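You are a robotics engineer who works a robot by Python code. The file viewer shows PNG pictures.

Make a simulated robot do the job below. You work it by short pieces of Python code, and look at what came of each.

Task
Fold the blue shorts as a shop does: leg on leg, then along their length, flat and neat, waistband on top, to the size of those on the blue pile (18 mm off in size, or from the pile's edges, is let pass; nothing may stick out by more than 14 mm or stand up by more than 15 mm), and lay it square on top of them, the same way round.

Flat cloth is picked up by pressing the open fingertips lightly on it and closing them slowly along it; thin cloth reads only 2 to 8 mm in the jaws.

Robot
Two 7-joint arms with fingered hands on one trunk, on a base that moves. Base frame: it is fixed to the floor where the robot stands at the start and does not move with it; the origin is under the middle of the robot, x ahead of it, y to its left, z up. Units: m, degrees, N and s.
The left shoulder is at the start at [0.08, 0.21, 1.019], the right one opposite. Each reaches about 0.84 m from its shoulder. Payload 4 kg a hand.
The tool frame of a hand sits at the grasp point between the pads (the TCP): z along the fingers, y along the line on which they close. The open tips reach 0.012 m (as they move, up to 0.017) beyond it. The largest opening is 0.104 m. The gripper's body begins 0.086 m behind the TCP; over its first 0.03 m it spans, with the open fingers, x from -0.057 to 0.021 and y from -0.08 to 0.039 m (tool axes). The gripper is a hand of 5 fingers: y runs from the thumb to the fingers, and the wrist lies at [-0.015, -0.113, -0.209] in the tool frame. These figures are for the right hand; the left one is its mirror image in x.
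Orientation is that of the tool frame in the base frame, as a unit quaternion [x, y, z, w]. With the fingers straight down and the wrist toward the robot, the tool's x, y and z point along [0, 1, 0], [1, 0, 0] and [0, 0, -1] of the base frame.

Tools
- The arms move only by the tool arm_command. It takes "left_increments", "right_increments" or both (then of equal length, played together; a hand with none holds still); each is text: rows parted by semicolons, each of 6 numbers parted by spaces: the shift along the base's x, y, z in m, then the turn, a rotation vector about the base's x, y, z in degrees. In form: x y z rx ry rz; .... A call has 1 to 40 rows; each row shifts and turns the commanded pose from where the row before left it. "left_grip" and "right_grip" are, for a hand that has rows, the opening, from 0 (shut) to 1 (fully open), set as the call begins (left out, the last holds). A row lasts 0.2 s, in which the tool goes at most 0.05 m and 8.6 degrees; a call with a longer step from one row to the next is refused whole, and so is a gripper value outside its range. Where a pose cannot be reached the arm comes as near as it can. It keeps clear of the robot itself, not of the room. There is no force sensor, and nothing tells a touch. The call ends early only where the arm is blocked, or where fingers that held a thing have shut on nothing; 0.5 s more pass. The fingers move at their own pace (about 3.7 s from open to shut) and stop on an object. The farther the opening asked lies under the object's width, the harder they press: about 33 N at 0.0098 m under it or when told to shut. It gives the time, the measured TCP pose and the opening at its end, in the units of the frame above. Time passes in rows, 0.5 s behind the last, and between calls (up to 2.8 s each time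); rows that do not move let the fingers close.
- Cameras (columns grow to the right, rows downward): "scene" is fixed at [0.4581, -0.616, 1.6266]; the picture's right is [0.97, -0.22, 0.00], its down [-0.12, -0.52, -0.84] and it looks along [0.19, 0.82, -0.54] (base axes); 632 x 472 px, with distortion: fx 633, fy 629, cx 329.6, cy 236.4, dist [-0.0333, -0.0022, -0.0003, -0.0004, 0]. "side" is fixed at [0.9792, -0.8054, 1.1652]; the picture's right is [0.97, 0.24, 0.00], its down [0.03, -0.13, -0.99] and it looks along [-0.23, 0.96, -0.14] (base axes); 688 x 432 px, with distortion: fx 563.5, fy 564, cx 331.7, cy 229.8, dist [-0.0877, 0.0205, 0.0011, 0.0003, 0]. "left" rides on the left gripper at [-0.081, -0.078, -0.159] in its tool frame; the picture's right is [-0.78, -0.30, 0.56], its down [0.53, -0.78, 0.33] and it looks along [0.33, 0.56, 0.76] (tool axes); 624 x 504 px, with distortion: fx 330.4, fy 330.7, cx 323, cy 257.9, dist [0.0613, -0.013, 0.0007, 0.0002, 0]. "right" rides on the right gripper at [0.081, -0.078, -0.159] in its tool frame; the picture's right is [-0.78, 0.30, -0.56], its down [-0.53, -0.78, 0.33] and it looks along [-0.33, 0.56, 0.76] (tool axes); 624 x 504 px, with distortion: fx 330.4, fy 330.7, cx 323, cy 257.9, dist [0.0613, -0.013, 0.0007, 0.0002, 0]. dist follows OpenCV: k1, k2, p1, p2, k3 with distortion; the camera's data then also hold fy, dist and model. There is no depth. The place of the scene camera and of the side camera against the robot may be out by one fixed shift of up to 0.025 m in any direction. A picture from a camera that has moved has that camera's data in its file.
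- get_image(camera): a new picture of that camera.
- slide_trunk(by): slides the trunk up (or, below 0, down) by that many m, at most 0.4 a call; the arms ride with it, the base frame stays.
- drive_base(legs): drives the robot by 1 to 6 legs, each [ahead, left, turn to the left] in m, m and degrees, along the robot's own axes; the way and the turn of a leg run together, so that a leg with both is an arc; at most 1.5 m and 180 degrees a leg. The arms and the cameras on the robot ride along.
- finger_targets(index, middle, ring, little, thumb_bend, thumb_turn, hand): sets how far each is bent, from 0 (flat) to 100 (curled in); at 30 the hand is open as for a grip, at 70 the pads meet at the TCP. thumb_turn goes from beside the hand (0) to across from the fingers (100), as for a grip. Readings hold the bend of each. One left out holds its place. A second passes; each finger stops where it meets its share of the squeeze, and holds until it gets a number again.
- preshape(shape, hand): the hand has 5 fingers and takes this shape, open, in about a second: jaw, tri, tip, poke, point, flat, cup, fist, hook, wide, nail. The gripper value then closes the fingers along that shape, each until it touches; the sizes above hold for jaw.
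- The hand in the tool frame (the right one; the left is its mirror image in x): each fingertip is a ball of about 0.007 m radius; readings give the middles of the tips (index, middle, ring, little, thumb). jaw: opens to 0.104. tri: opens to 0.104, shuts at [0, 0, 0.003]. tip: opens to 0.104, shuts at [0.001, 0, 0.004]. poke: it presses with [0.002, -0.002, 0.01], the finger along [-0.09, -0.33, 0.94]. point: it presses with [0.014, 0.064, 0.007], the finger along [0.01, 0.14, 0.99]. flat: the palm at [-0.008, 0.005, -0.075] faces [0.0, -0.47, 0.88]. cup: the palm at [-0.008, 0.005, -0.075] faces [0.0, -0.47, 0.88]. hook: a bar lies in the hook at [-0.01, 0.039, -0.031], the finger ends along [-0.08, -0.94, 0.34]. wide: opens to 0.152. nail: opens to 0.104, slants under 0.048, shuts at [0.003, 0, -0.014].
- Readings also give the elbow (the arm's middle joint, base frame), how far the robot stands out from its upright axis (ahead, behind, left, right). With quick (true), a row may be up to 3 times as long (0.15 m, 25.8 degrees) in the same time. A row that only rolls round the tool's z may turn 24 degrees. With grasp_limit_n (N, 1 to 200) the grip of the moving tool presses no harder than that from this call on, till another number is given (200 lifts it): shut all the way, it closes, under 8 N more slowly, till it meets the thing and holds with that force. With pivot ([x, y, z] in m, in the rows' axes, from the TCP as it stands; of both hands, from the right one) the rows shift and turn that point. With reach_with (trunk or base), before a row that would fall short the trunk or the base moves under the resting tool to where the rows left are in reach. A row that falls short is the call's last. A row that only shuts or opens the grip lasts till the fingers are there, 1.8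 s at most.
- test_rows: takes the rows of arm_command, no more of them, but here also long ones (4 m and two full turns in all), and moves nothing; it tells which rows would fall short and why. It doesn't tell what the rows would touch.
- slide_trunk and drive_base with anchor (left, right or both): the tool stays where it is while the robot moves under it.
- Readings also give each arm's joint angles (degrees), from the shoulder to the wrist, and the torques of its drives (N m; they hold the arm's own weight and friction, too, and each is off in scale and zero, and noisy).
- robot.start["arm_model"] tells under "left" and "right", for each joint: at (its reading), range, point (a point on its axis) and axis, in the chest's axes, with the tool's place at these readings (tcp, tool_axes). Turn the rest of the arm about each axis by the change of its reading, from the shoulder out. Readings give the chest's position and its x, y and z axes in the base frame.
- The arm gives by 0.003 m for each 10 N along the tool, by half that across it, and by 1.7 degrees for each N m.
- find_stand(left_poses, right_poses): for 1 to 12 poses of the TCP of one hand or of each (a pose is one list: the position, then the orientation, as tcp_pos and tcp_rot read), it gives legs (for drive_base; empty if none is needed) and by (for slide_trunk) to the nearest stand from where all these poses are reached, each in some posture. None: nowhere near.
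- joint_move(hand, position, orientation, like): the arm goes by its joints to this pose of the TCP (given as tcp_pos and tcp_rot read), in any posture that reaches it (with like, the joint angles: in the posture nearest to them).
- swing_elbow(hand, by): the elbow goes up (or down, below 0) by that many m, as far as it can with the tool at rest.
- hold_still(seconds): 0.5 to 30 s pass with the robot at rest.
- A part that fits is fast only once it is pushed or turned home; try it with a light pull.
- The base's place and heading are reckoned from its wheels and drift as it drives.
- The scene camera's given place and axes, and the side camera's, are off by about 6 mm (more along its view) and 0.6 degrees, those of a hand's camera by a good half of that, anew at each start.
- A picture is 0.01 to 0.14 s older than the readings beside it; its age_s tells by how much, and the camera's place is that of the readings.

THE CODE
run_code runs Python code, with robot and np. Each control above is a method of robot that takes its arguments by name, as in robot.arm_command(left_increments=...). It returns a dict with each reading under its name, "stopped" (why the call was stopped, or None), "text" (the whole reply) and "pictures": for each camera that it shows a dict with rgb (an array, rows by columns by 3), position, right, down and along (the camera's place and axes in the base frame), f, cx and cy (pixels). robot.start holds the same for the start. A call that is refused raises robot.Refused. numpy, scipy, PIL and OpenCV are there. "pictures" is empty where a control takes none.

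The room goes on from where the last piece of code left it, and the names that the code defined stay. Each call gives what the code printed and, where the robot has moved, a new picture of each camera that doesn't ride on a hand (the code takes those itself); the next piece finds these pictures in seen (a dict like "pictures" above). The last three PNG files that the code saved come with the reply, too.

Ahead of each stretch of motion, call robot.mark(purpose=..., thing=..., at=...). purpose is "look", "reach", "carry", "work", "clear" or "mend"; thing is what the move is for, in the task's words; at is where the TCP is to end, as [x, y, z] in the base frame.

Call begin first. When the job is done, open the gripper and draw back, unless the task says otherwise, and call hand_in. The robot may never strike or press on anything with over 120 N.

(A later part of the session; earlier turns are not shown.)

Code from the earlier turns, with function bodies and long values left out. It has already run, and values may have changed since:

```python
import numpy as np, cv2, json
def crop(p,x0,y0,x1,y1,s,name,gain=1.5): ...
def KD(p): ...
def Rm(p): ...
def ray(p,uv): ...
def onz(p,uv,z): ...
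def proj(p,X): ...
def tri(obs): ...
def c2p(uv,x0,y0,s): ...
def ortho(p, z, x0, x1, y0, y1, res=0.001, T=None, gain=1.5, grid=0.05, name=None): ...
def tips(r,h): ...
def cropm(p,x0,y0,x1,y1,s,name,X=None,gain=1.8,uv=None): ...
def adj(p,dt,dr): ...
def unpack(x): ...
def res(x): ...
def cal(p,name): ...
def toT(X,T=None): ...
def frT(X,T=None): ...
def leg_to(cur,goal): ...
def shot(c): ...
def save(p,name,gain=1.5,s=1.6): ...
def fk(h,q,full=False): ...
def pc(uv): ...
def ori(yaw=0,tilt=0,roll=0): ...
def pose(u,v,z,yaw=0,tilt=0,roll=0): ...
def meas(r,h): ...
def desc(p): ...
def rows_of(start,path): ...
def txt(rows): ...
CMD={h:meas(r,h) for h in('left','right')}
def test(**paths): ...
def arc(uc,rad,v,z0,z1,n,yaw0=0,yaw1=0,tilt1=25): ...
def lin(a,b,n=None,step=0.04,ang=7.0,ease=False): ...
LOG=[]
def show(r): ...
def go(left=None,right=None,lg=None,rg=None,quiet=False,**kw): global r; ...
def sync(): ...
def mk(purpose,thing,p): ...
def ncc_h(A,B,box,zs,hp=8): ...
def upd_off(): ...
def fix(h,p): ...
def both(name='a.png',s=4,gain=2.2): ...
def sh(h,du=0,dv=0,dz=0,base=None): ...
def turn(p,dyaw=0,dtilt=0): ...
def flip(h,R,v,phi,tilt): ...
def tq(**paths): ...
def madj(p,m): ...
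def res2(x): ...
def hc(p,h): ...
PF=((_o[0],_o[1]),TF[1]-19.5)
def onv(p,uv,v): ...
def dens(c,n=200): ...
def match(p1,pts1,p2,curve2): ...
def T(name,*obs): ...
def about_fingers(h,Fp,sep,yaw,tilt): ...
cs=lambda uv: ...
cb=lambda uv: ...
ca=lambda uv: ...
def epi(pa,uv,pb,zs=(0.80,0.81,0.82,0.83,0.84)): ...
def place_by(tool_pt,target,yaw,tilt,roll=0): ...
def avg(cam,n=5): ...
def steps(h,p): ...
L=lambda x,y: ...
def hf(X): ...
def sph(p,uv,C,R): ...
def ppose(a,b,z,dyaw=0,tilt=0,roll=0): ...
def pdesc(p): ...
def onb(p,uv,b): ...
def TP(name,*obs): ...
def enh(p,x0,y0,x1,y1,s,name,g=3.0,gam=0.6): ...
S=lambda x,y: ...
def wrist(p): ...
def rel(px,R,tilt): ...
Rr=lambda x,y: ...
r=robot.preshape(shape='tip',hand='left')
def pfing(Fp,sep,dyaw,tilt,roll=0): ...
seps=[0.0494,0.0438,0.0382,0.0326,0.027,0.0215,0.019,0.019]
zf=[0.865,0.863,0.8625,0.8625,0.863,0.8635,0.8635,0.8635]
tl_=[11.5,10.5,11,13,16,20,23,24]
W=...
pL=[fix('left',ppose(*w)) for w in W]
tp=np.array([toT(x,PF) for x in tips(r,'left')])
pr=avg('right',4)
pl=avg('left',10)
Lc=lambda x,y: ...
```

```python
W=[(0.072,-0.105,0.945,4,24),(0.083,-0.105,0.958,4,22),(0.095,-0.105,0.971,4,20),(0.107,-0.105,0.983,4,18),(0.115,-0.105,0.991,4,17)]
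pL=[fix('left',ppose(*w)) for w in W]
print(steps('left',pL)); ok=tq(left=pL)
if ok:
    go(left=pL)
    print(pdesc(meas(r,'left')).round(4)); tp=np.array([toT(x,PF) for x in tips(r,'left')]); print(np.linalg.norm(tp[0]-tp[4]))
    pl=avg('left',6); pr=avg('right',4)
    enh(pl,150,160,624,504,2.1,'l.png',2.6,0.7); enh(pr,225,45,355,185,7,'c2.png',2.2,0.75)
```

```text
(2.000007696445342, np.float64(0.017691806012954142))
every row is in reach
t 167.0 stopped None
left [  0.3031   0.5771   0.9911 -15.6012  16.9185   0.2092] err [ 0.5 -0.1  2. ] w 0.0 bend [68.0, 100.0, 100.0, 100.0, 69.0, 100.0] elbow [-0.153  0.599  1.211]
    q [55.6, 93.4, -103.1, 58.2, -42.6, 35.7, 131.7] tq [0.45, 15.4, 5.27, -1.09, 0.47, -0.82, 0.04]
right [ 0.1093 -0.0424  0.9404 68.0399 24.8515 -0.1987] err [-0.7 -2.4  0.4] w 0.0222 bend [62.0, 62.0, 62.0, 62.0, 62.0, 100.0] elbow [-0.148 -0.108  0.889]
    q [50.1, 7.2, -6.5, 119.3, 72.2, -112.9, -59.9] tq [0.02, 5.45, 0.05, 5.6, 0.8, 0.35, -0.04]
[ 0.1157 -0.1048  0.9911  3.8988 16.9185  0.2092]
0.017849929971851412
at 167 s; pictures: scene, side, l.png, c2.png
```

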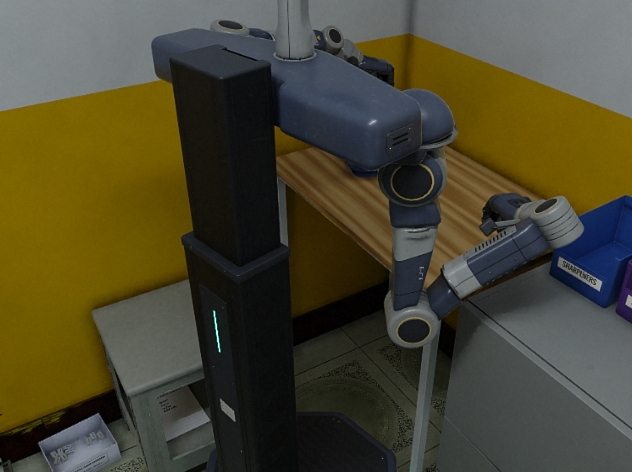

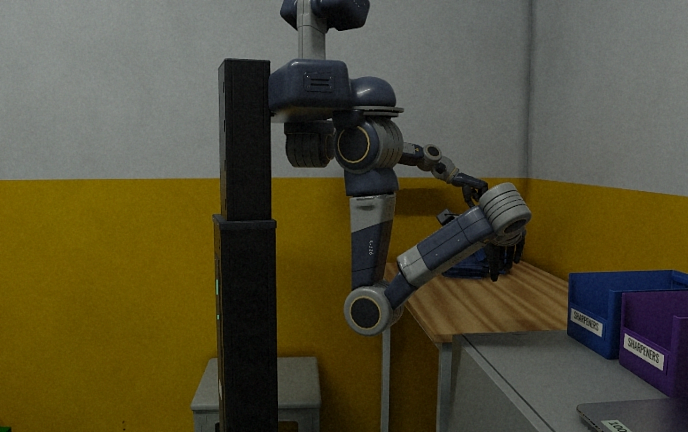

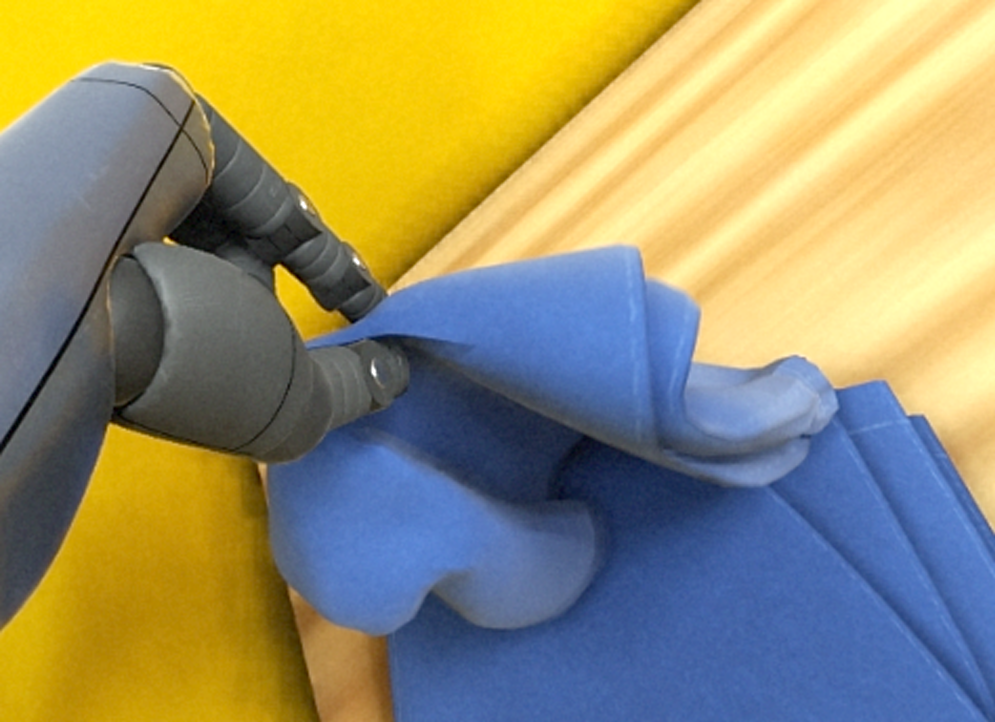

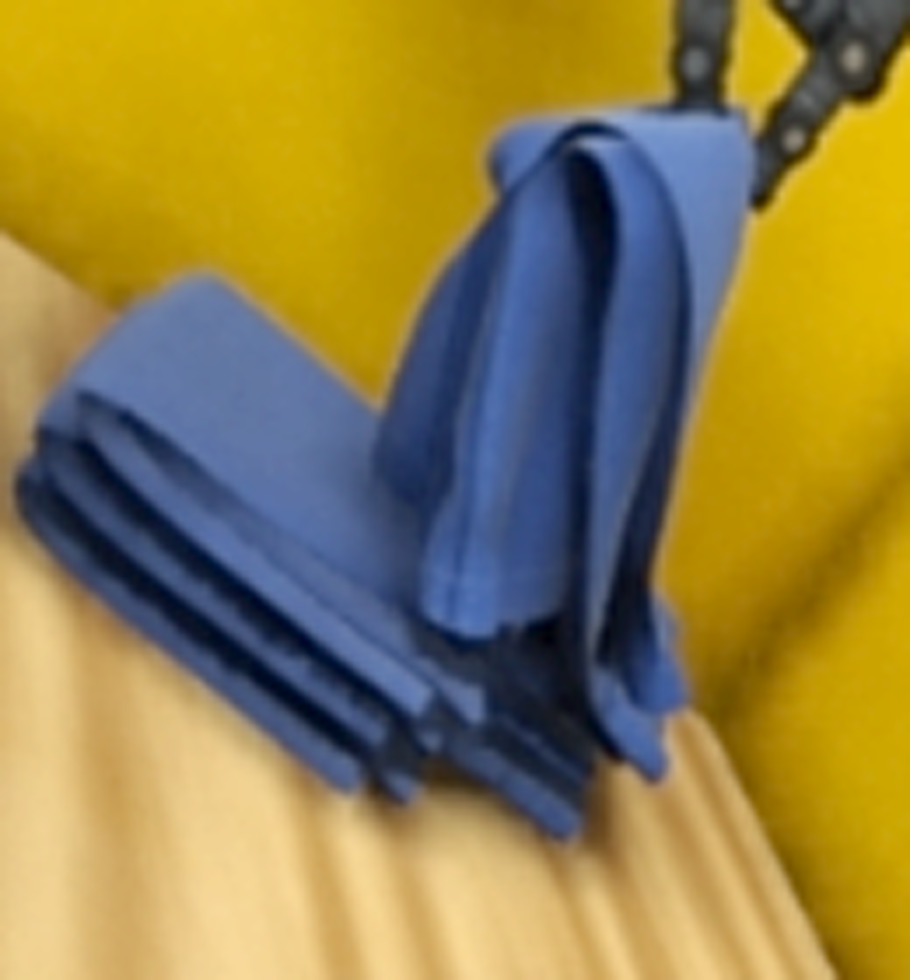

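```python
pl=avg('left',10)
enh(pl,260,310,560,480,3.3,'c1.png',3.2,0.65)
Lc=lambda x,y:(pl,c2p((x,y),150,160,2.1)); Rr=lambda x,y:(pr,c2p((x,y),225,45,7))
TP('FC',Lc(375,634),Rr(487,160)); TP('inseam low',Lc(520,628),Rr(373,455)); TP('FO',Lc(655,400),Rr(570,135)); TP('hem',Lc(815,435),Rr(430,610))
for nm,uv in (('FC',(375,634)),('kink',(435,585)),('low',(520,628)),('hem1',(600,560)),('hem2',(590,503)),('hem3',(550,495)),('hem4',(580,440))):
    print(nm,[toT(onz(pl,Lc(*uv)[1],z)[0],PF).round(3) for z in (0.846,0.866,0.89,0.92,0.95)])
```

```text
FC [ 0.0571 -0.0615  0.9382] [0. 0.]
inseam low [ 0.0758 -0.0617  0.8468] [0.0007 0.0007]
FO [ 0.0707 -0.1656  0.9715] [0.001 0.001]
hem [ 0.106  -0.1845  0.8522] [0.0027 0.0027]
FC [array([0.088, 0.006, 0.846]), array([ 0.082, -0.009,  0.866]), array([ 0.073, -0.026,  0.89 ]), array([ 0.063, -0.048,  0.92 ]), array([ 0.053, -0.07 ,  0.95 ])]
kink [array([ 0.099, -0.027,  0.846]), array([ 0.091, -0.039,  0.866]), array([ 0.082, -0.054,  0.89 ]), array([ 0.071, -0.072,  0.92 ]), array([ 0.059, -0.091,  0.95 ])]
low [array([ 0.075, -0.061,  0.846]), array([ 0.069, -0.071,  0.866]), array([ 0.062, -0.083,  0.89 ]), array([ 0.054, -0.097,  0.92 ]), array([ 0.045, -0.112,  0.95 ])]
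hem1 [array([ 0.089, -0.099,  0.846]), array([ 0.082, -0.106,  0.866]), array([ 0.074, -0.115,  0.89 ]), array([ 0.063, -0.125,  0.92 ]), array([ 0.053, -0.136,  0.95 ])]
hem2 [array([ 0.108, -0.102,  0.846]), array([ 0.1  , -0.109,  0.866]), array([ 0.09 , -0.117,  0.89 ]), array([ 0.078, -0.127,  0.92 ]), array([ 0.065, -0.137,  0.95 ])]
hem3 [array([ 0.116, -0.087,  0.846]), array([ 0.107, -0.095,  0.866]), array([ 0.097, -0.105,  0.89 ]), array([ 0.084, -0.116,  0.92 ]), array([ 0.07 , -0.128,  0.95 ])]
hem4 [array([ 0.133, -0.106,  0.846]), array([ 0.123, -0.113,  0.866]), array([ 0.111, -0.121,  0.89 ]), array([ 0.096, -0.13 ,  0.92 ]), array([ 0.08, -0.14,  0.95])]
at 168 s; pictures: c1.png
```

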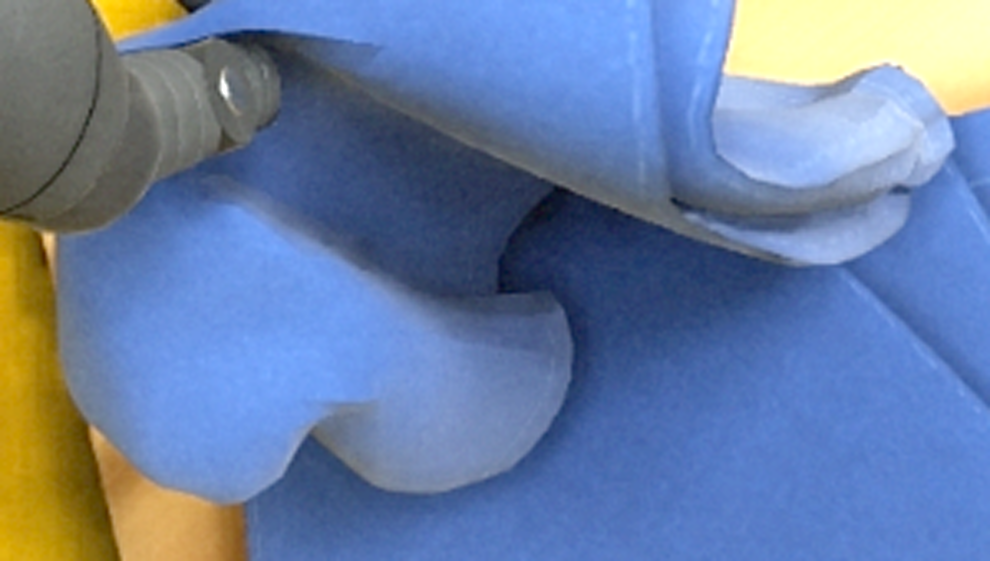

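```python
print([toT(np.array(r['chest position']))], r['trunk travel left (down, up)'])
def rp(a,b,z,yaw,tilt,roll=0): return (np.array(frT([a,b,z],PF)),ori(yaw,tilt,roll))
def wr(h,p): return toT(p[0]+p[1].apply([0.015 if h=='left' else -0.015,-0.113,-0.209]))
def cm(h,p): return toT(p[0]+p[1].apply([-0.081 if h=='left' else 0.081,-0.078,-0.159]))
H=pose(0.09,0.45,0.90,50,45)
G=rp(-0.025,-0.19,0.856,48,45)
cands={'handshake':rp(0.2,-0.168,1.04,-10,10,70),'hs2':rp(0.2,-0.168,1.04,10,15,55),'hs3':rp(0.2,-0.168,1.04,25,20,35)}
for k,U in cands.items():
    F=rp(0.02,-0.168,0.866,50,45)
    path=lin(CMD['right'],H,4)+lin(H,G,2)+lin(G,U,8)+lin(U,F,8)
    print(k,wr('right',U).round(3),cm('right',U).round(3),U[1].apply([0,1,0]).round(2)); tq(right=path)
print(wr('right',G),wr('right',F))
```

```text
[array([-0.2802,  0.0946,  1.1888])] [-0.564, 0.276]
handshake [0.207 0.312 1.077] [0.242 0.387 1.155] [0.97 0.15 0.17]
every row is in reach
hs2 [0.258 0.289 1.115] [0.262 0.387 1.172] [0.85 0.46 0.26]
every row is in reach
hs3 [0.271 0.301 1.154] [0.251 0.41  1.179] [0.68 0.65 0.34]
every row is in reach
[0.0008 0.3645 0.9239] [0.0569 0.3654 0.9339]
at 168 s; pictures: scene, side
```

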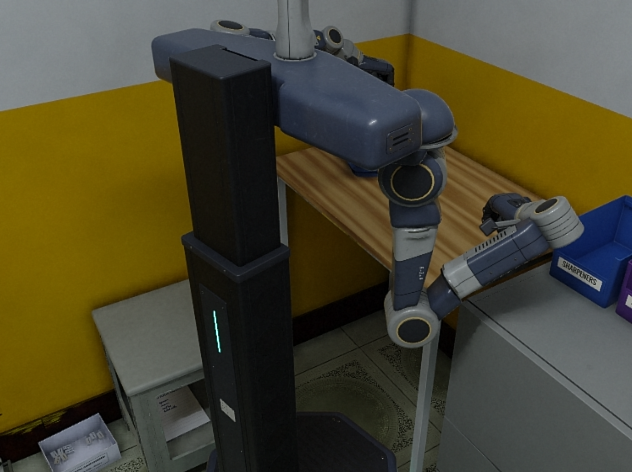

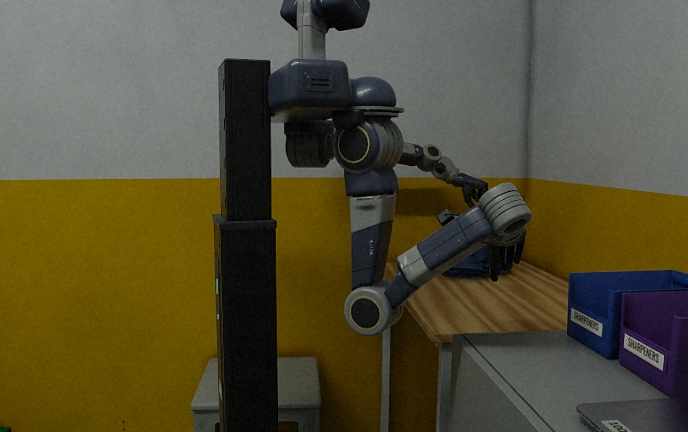

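```python
mk('mend','blue shorts',ppose(-0.025,-0.122,0.866))
r=robot.preshape(shape='tip',hand='right'); LOG.append(r)
from scipy.interpolate import PchipInterpolator
def spl(W,n,f):
    W=np.array(W,float); s=np.linspace(0,1,len(W)); I=PchipInterpolator(s,W); t=np.arange(1,n+1)/n
    return [f(*I(x)) for x in t]
W=[tuple(pdesc(CMD['left'])[:5]),(0.097,-0.108,0.986,4,19),(0.072,-0.113,0.977,4,22),(0.045,-0.119,0.961,4,26),(0.019,-0.123,0.938,4,31),(-0.003,-0.124,0.910,4,36),(-0.018,-0.123,0.882,4,39),(-0.025,-0.122,0.865,4,40)]
pL=spl(W,15,ppose)
H=pose(0.085,0.44,0.90,50,42)
pR=lin(CMD['right'],H,15,ease=True)
print(steps('left',pL),steps('right',pR), min(np.linalg.norm(cm('left',a)-cm('right',b)) for a,b in zip(pL,pR)))
ok=tq(left=pL,right=pR)
if ok:
    go(left=pL,right=pR,rg=0.5)
    print(pdesc(meas(r,'left')).round(4)); tp=np.array([toT(x,PF) for x in tips(r,'left')]); print(np.linalg.norm(tp[0]-tp[4]))
    pl=avg('left',4); pr=avg('right',4)
    save(pl,'l.png',1.7); save(pr,'r.png',1.7)
```

```text
(2.4785280564096777, np.float64(0.016981753835454264)) (2.021619376641331, np.float64(0.03945862429061987)) 0.22028891686959848
every row is in reach
t 173.4 stopped None
left [  0.1641   0.6081   0.866  -15.429   39.6089  -0.1944] err [-0.6  0.3  1. ] w 0.0 bend [67.0, 100.0, 100.0, 100.0, 69.0, 100.0] elbow [-0.311  0.549  1.01 ]
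    q [88.1, 53.5, -88.9, 67.1, -41.0, 43.9, 85.8] tq [0.14, 9.91, 4.3, 3.33, 0.64, 0.13, -0.05]
right [ 0.0835  0.4385  0.9002 49.8522 41.8184  0.2158] err [-1.5 -1.5  0.2] w 0.0508 bend [50.0, 93.0, 95.0, 96.0, 51.0, 100.0] elbow [-0.036 -0.039  0.921]
    q [-19.2, 28.8, -59.5, 83.2, -40.7, -45.0, 66.8] tq [0.19, 11.56, 1.54, 7.82, -0.68, 0.41, -0.01]
[-0.0256 -0.1219  0.866   4.071  39.6089 -0.1944]
0.018355653080182163
at 173 s; pictures: scene, side, l.png, r.png
```

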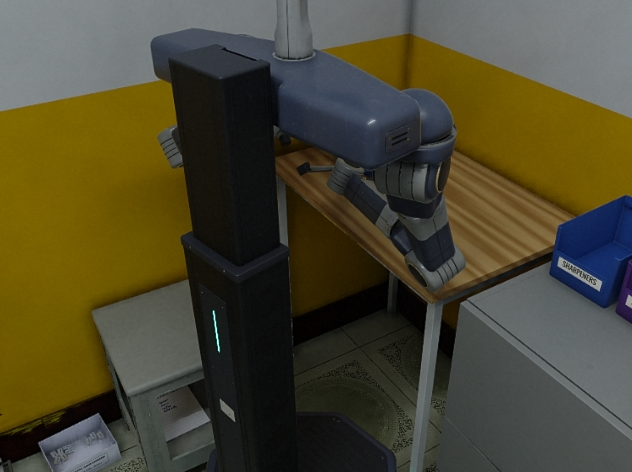

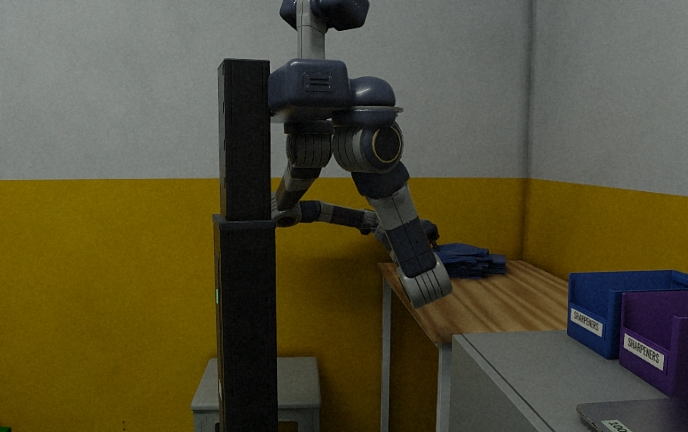

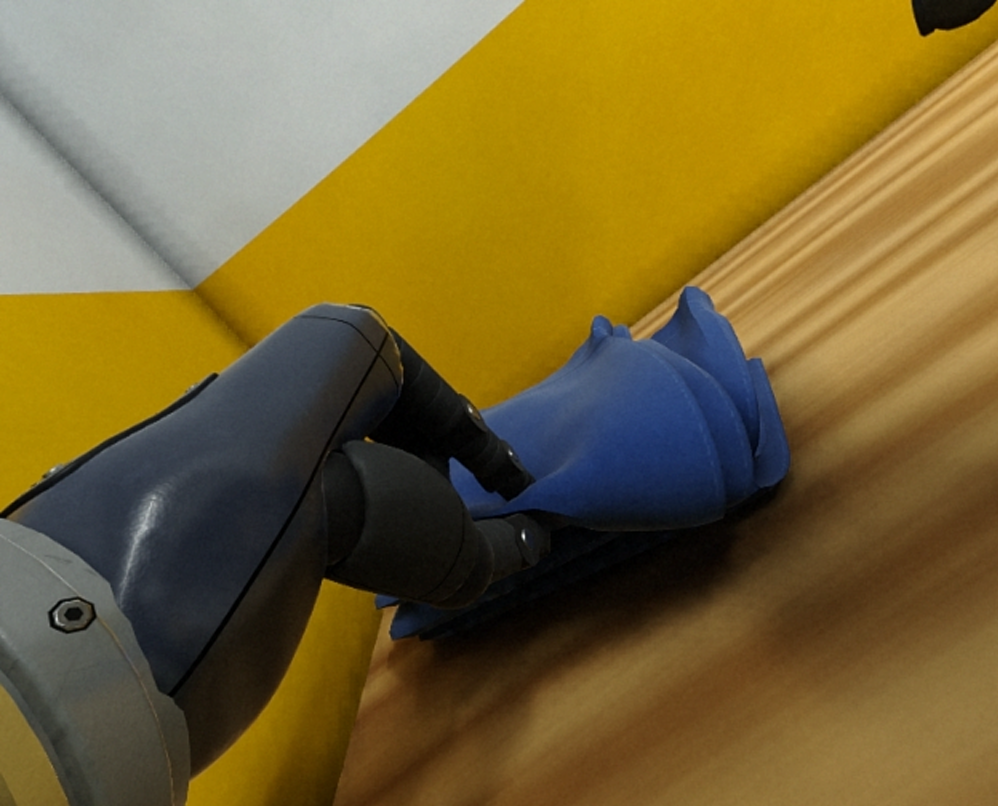

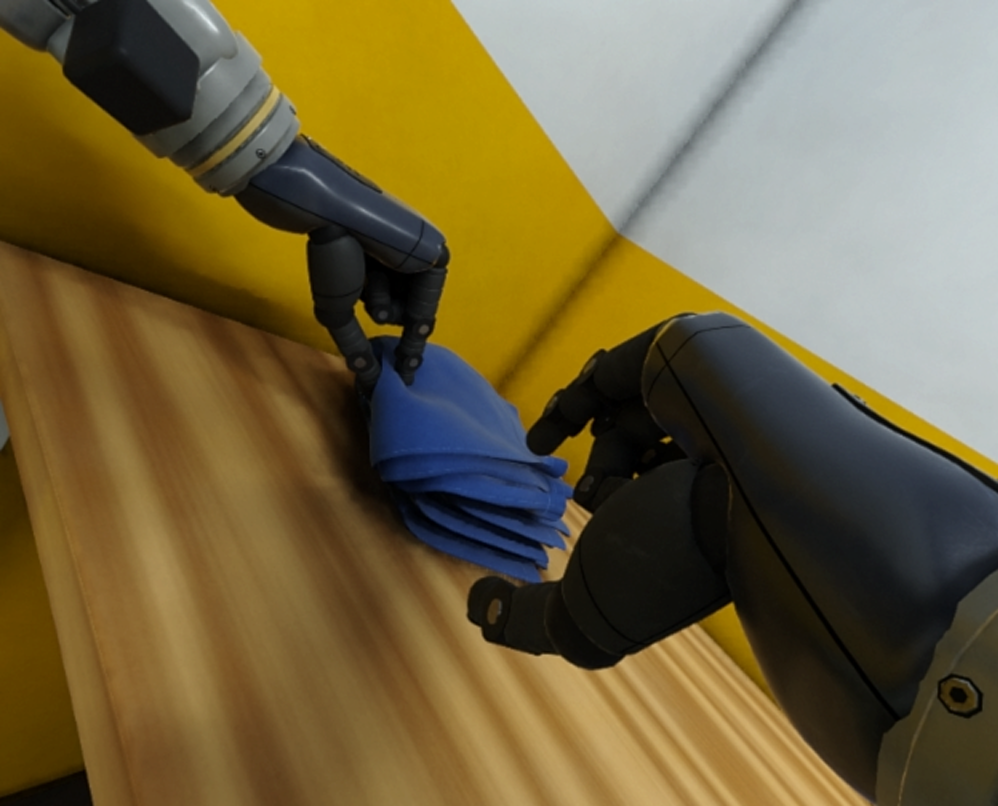

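```python
pl=avg('left',10); pr=avg('right',10)
enh(pl,220,250,510,420,3.4,'c1.png',5.0,0.55)
enh(pr,200,190,370,370,5.5,'c2.png',3.5,0.6)
print(proj(pl,np.array([frT(x,PF) for x in ([-0.045,-0.025,0.85],[-0.02,-0.04,0.835],[0,0,0.843],[0.02,-0.05,0.85])]))*1.6)
print((proj(pr,np.array([frT(x,PF) for x in ([-0.045,-0.025,0.85],[-0.02,-0.04,0.835],[0,0,0.843],[0.02,-0.05,0.85])]))-[200,190])*5.5)
```

```text
[[351.7565 659.1879]
 [422.0506 621.7201]
 [369.301  608.8899]
 [442.9975 532.6204]]
[[ 40.6665  55.4095]
 [114.126  185.169 ]
 [171.8076 125.4133]
 [302.4266 227.4536]]
at 173 s; pictures: c1.png, c2.png
```

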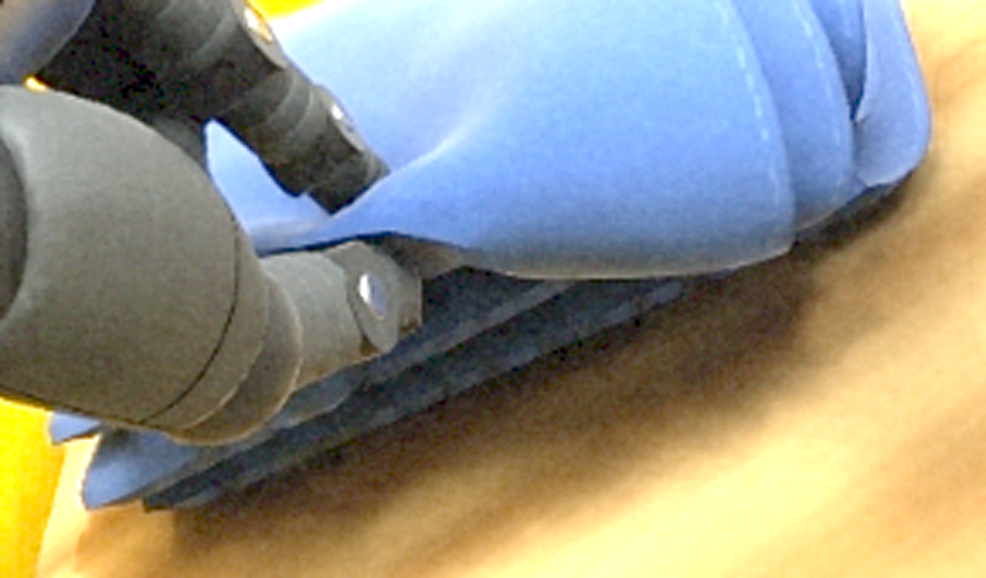

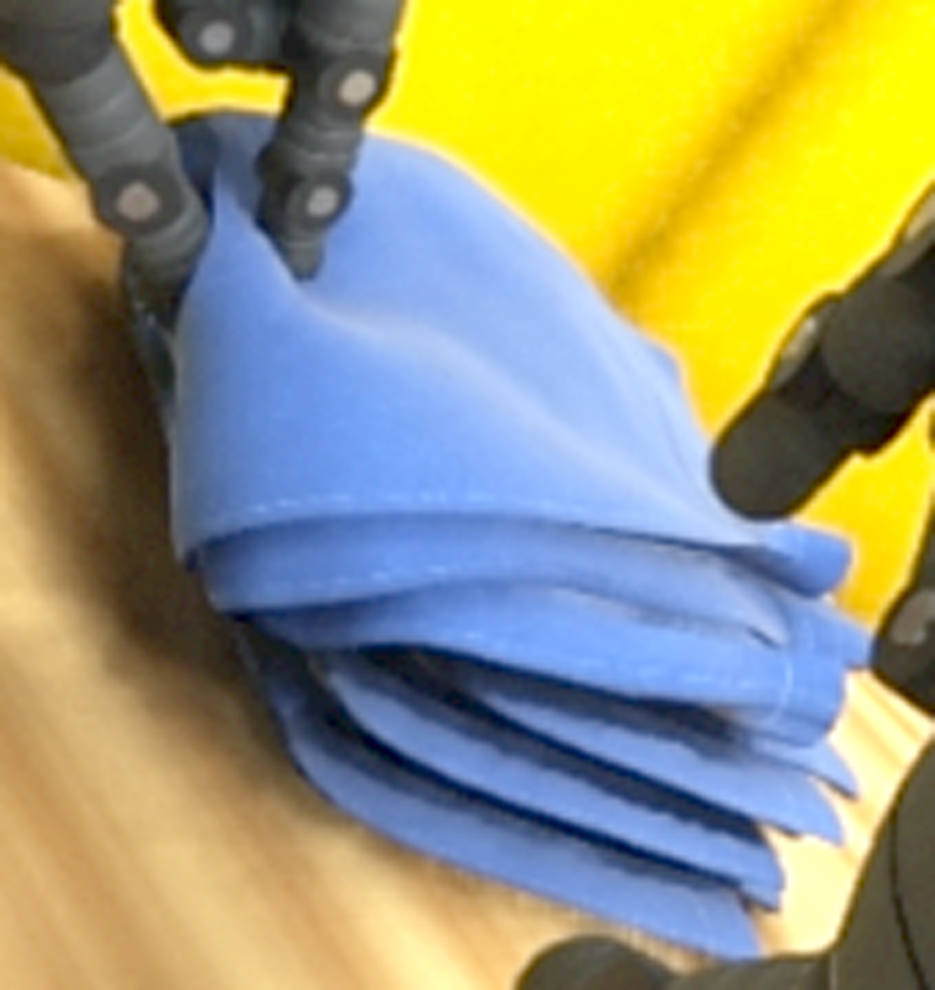

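```python
d0=desc(CMD['left'])
W=[tuple(d0[:5]),(0.175,0.603,0.905,-15,36),(0.198,0.590,0.955,-13,30),(0.225,0.570,1.005,-10,23),(0.250,0.542,1.052,-6,16),(0.266,0.508,1.085,-2,12),(0.272,0.480,1.098,0,10),(0.273,0.470,1.10,0,10)]
pL=spl(W,17,pose)
H=pose(0.222,0.355,1.085,-15,0,80)
pR=lin(CMD['right'],H,17,ease=True)
print(steps('left',pL),steps('right',pR), min(np.linalg.norm(cm('left',a)-cm('right',b)) for a,b in zip(pL,pR)),wr('right',H),cm('right',H),cm('left',pL[-1]))
ok=tq(left=pL,right=pR)
mk('mend','blue shorts',pL[-1])
if ok and steps('right',pR)[0]<8.5:
    go(left=pL,right=pR,rg=0.6)
    tp=np.array([toT(x) for x in tips(r,'left')]); print(np.linalg.norm(tp[0]-tp[4]))
    pl=avg('left',4); pr=avg('right',4)
    save(pl,'l.png',1.7); save(pr,'r.png',1.7)
```

```text
(3.4858193102281687, np.float64(0.0254592824148429)) (6.262799062517722, np.float64(0.01771792087561359)) 0.17020276566574777 [0.0589 0.1829 1.1065] [0.1098 0.2375 1.1924] [0.1686 0.389  1.243 ]
every row is in reach
t 179.4 stopped None
left [ 0.2739  0.4706  1.1011 -0.2112 10.0024 -0.1403] err [0.9 0.6 1.1] w 0.0 bend [68.0, 100.0, 100.0, 100.0, 69.0, 100.0] elbow [-0.033  0.456  1.034]
    q [20.2, 62.7, -11.3, 83.7, -153.0, 98.2, 172.6] tq [0.62, 14.52, 1.4, 3.89, 0.16, -1.21, 0.01]
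right [  0.2207   0.3532   1.0856 -14.9039   0.1372  80.0014] err [-1.3 -1.8  0.6] w 0.0609 bend [46.0, 93.0, 95.0, 96.0, 46.0, 100.0] elbow [-0.034 -0.039  0.922]
    q [-16.0, 30.6, -31.1, 99.4, -19.5, -50.5, 114.7] tq [-0.33, 12.25, 0.39, 6.73, -0.5, 0.82, -0.13]
0.017653894754416026
at 180 s; pictures: scene, side, l.png, r.png
```

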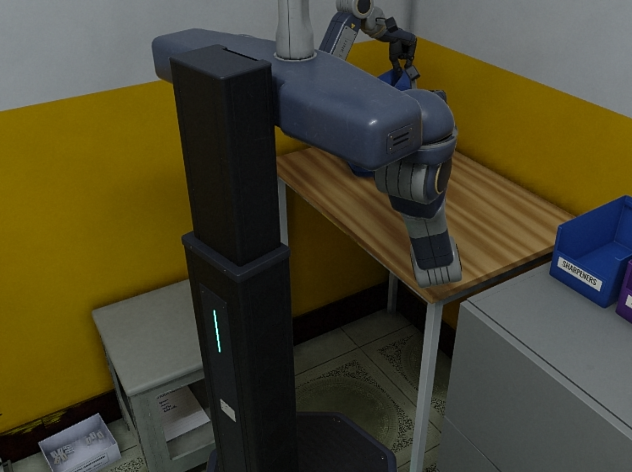

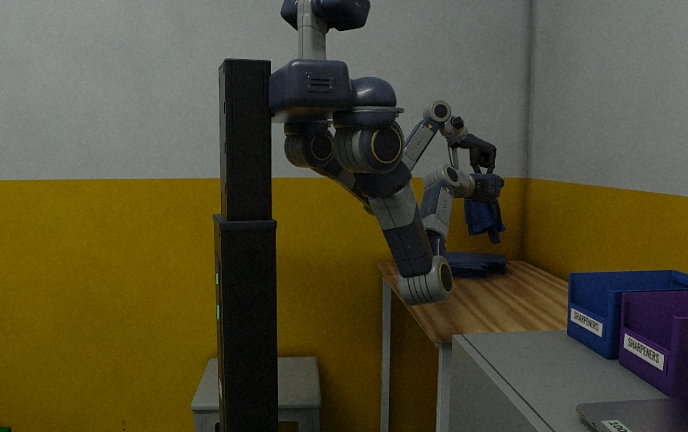

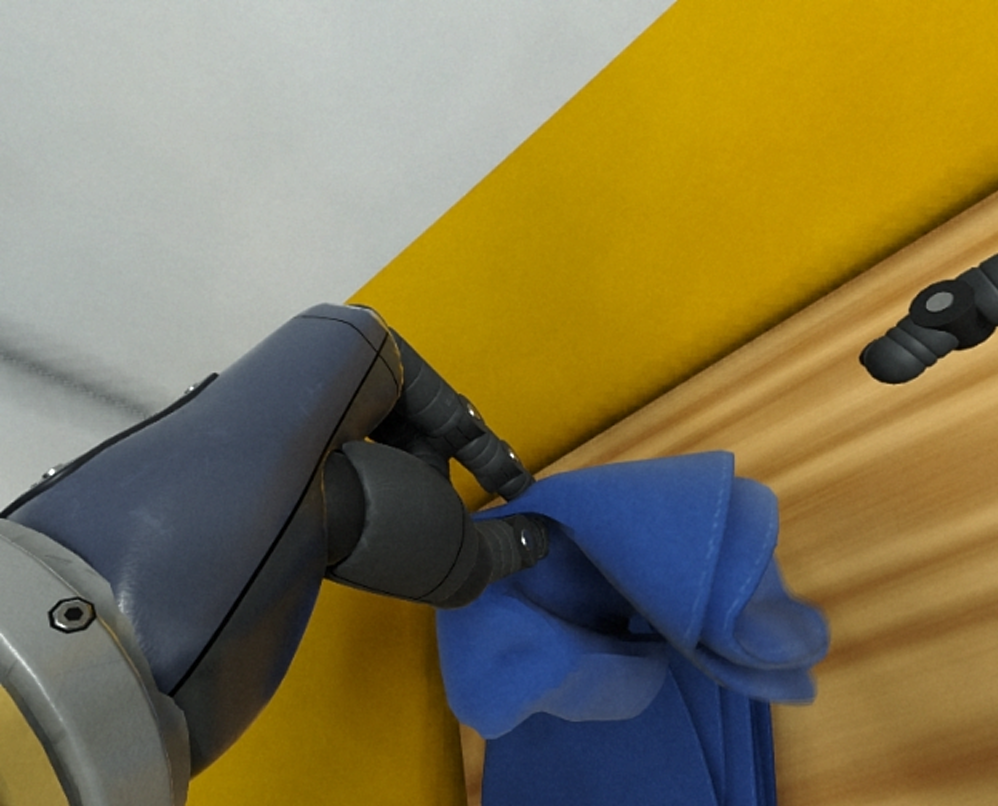

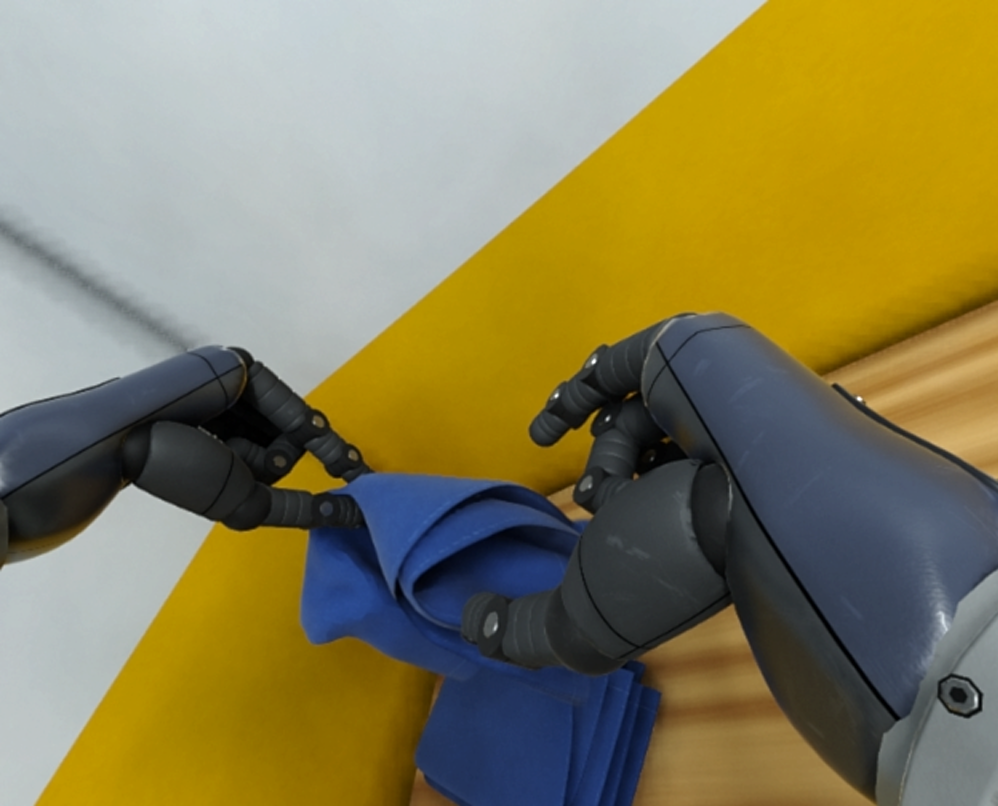

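```python
pl=avg('left',5); pr=avg('right',5)
enh(pl,260,260,540,480,3.5,'c1.png',2.6,0.7)
enh(pr,170,270,400,460,4.3,'c2.png',2.6,0.7)
sd=avg('side',4); enh(sd,430,120,530,270,6,'c3.png',2.6,0.7)
print([j['range'] for j in robot.start['arm_model']['left']['joints']] if 'joints' in robot.start['arm_model']['left'] else robot.start['arm_model']['left'])
print(r["left joints allow a turn about the tool's z of"], r["right joints allow a turn about the tool's z of"])
```

```text
{'at': [90.43, 73.8, -46.19, 104.02, 78.97, -98.48, 2.32], 'range': [[-107.0, 107.0], [-66.0, 124.0], [-147.0, 147.0], [2.0, 147.0], [-164.0, 164.0], [-115.0, 115.0], [-172.0, 172.0]], 'point': [[0.0783, 0.2076, 0.0707], [0.0784, 0.2077, 0.0007], [0.0778, 0.2942, -0.0242], [0.062, 0.4921, -0.0957], [0.1258, 0.4685, -0.0251], [0.2685, 0.46, 0.1205], [0.3107, 0.4602, 0.0647]], 'axis': [[-0.0015, -0.0022, 1.0], [1.0, 0.0076, 0.0015], [0.0068, -0.9609, 0.2769], [0.6949, -0.1946, -0.6923], [-0.6993, 0.0414, -0.7136], [-0.0314, -0.9991, -0.0272], [-0.6031, -0.0027, 0.7976]], 'slides': [False, False, False, False, False, False, False], 'tcp': [0.3823, 0.4457, -0.0886], 'tool_axes': [[-0.0009, 1.0, 0.0028], [1.0, 0.0009, 0.0016], [0.0016, 0.0028, -1.0]]}
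[100.0, 0.0] [210.0, -340.0]
at 181 s; pictures: c1.png, c2.png, c3.png
```

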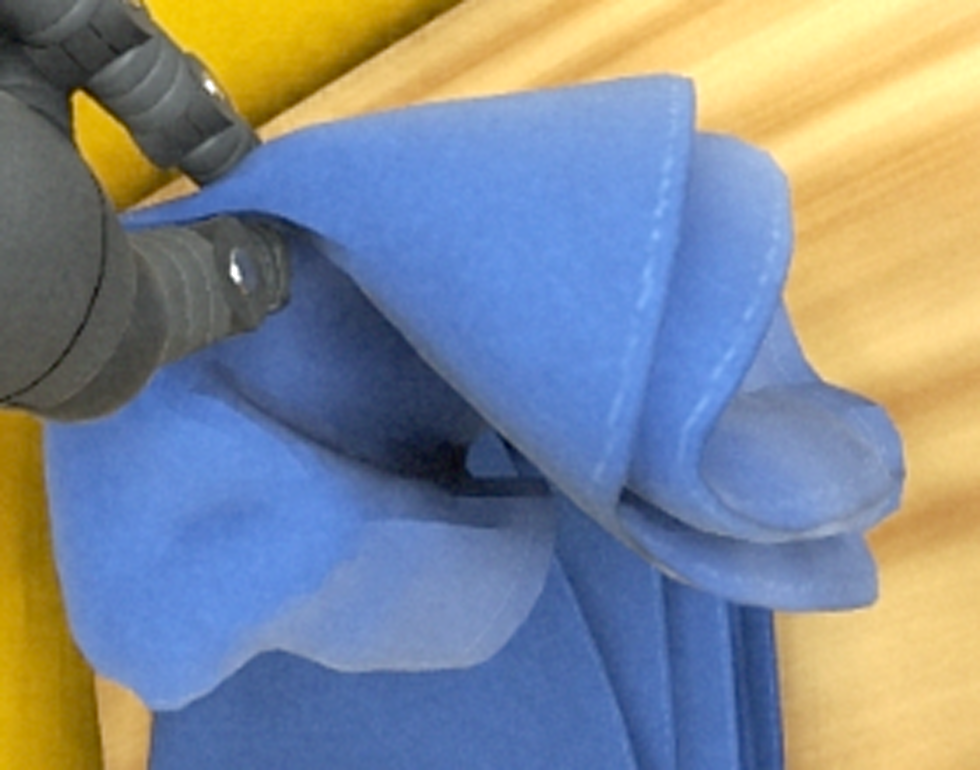

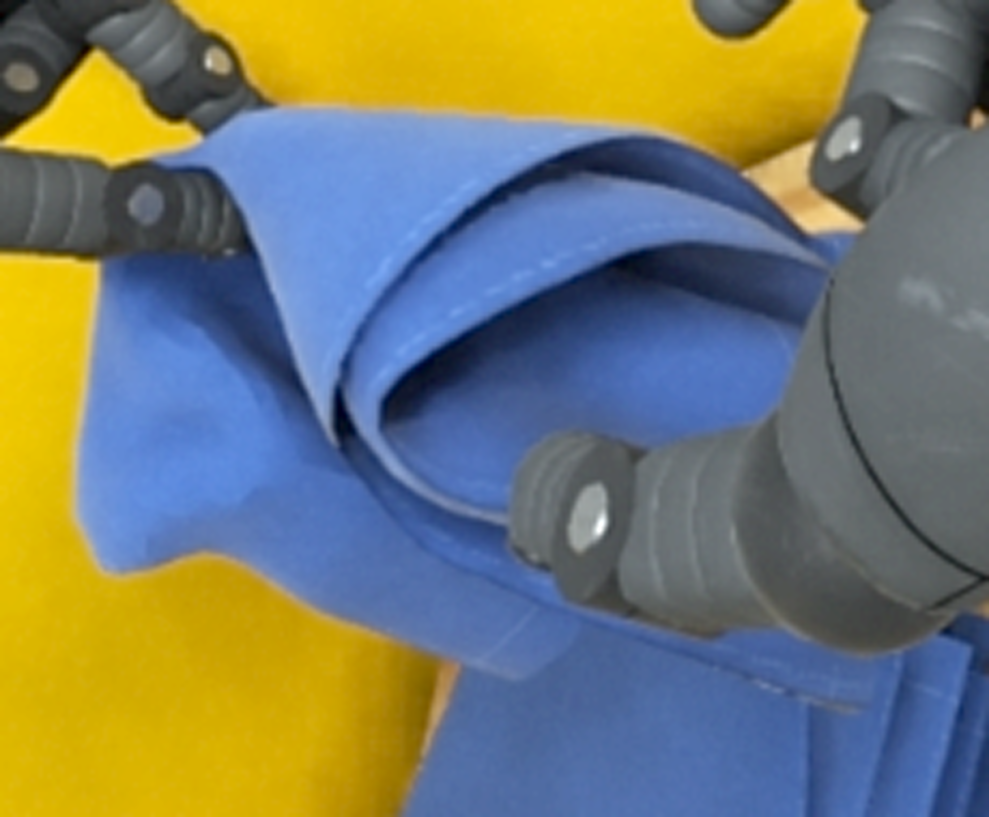

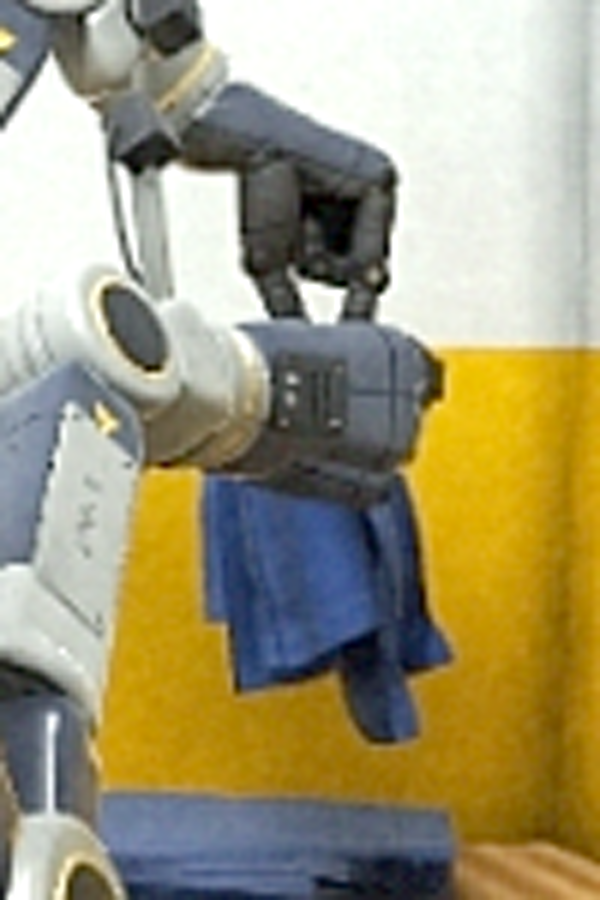

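```python
Lc=lambda x,y:(pl,c2p((x,y),260,260,3.5)); Rr=lambda x,y:(pr,c2p((x,y),170,270,4.3))
def curve_match(ptsR,ptsL):
    # match each right-cam point to the left-cam polyline by the epipolar line
    ptsL=np.array(ptsL,float); s=np.linspace(0,len(ptsL)-1,200)
    Q=np.c_[np.interp(s,np.arange(len(ptsL)),ptsL[:,0]),np.interp(s,np.arange(len(ptsL)),ptsL[:,1])]
    for p in ptsR:
        res=[tri([Lc(*q),Rr(*p)]) for q in Q]; e=np.array([np.max(x[1]) for x in res]); i=e.argmin()
        print(p,Q[i].round(),toT(res[i][0]).round(4),e[i].round(4))
print('outer top seam'); curve_match([(337,435),(345,355),(400,275),(480,200),(560,155),(620,137)],[(615,510),(630,450),(655,320),(680,190),(693,120),(690,80)])
print('inner top seam'); curve_match([(381,420),(420,360),(520,295),(620,255)],[(697,480),(705,440),(745,370),(780,270),(792,210),(775,160)])
print('outer leg seam'); curve_match([(345,455),(400,525),(450,562),(550,605)],[(615,515),(650,560),(700,590),(780,610),(875,605)])
T('FC',Lc(165,708),Rr(112,573)); T('inseam',Lc(470,665),Rr(520,680)); T('outer hem',Lc(876,600),Rr(862,708))
print(np.array([toT(x) for x in tips(r,'right')]).round(4)); print(np.array([toT(x) for x in tips(r,'left')]).round(4))
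```

```text
outer top seam
(337, 435) [621. 487.] [0.2131 0.4359 1.0781] 0.0
(345, 355) [641. 391.] [0.2199 0.4257 1.0871] 0.0001
(400, 275) [662. 283.] [0.2315 0.4167 1.0868] 0.0001
(480, 200) [683. 175.] [0.2465 0.4078 1.0811] 0.0
(560, 155) [692. 109.] [0.261  0.4026 1.0702] 0.0
(620, 137) [690.  81.] [0.2726 0.4012 1.0581] 0.0
inner top seam
(381, 420) [701. 458.] [0.2125 0.4244 1.0779] 0.0
(420, 360) [741. 376.] [0.2188 0.4145 1.0802] 0.0
(520, 295) [779. 274.] [0.2321 0.4044 1.071 ] 0.0
(620, 255) [790. 205.] [0.2468 0.3988 1.0556] 0.0
outer leg seam
(345, 455) [615. 515.] [0.212  0.4393 1.0735] 0.0004
(400, 525) [665. 569.] [0.2069 0.44   1.0588] 0.0
(450, 562) [856. 606.] [0.1946 0.4185 1.0628] 0.0
(550, 605) [820. 608.] [0.2008 0.4277 1.0335] 0.0
FC [0.215  0.527  1.0644] [0.0001 0.0001]
inseam [0.2262 0.516  0.9631] [0.0001 0.0001]
outer hem [0.2152 0.4326 0.941 ] [0.0005 0.0005]
[[0.2583 0.3475 1.085 ]
 [0.2054 0.3075 1.0848]
 [0.1986 0.2982 1.0712]
 [0.195  0.2898 1.0604]
 [0.1838 0.3659 1.0848]]
[[0.2795 0.4702 1.0978]
 [0.2628 0.4788 1.1584]
 [0.2588 0.4959 1.1645]
 [0.2567 0.5076 1.1689]
 [0.2622 0.4731 1.0955]]
at 181 s; pictures: none, as the robot has not moved
```

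```python
upd_off()
G=fix('right',pose(0.2305,0.4385,1.0765,-20,30,73))
Gm=(G[0]-G[1].apply([0,0,0.05]),G[1])
pR=lin(CMD['right'],Gm,5)+lin(Gm,G,4)
for nm,P in (('pre',Gm),('in',G)):
    print(nm,[toT(P[0]+P[1].apply(x)).round(3) for x in ([0,0.044,0.003],[0,-0.044,0.003],[-0.03,0.02,-0.015])],cm('right',P).round(3))
print(steps('right',pR)); ok=tq(right=pR)
mk('reach','blue shorts',G)
if ok:
    go(right=pR,rg=0.72)
    pl=avg('left',4); pr=avg('right',4)
    save(pl,'l.png',1.7); save(pr,'r.png',1.7)
```

```text
pre [array([0.246, 0.387, 1.11 ]), array([0.174, 0.413, 1.066]), array([0.228, 0.366, 1.078])] [0.043 0.322 1.157]
in [array([0.269, 0.43 , 1.097]), array([0.197, 0.456, 1.053]), array([0.252, 0.409, 1.065])] [0.066 0.364 1.144]
(6.294778715459708, np.float64(0.012499999999999994))
every row is in reach
t 184.2 stopped None
left [ 0.274   0.4709  1.1009 -0.2112 10.0024 -0.1403] err [1.  0.9 0.9] w 0.0 bend [68.0, 100.0, 100.0, 100.0, 69.0, 100.0] elbow [-0.033  0.455  1.034]
    q [20.2, 62.6, -11.3, 83.8, -153.0, 98.1, 172.6] tq [0.45, 14.49, 1.52, 3.98, 0.13, -1.15, 0.01]
right [  0.2302   0.439    1.0759 -19.851   30.0245  72.6493] err [-1.6 -1.3  0. ] w 0.0737 bend [41.0, 93.0, 95.0, 96.0, 41.0, 100.0] elbow [-0.011  0.012  0.952]
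    q [-27.3, 40.8, -37.1, 75.1, -56.6, -47.6, 126.9] tq [0.02, 15.34, 0.84, 7.0, -0.74, 0.18, -0.19]
at 184 s; pictures: scene, side, l.png, r.png
```

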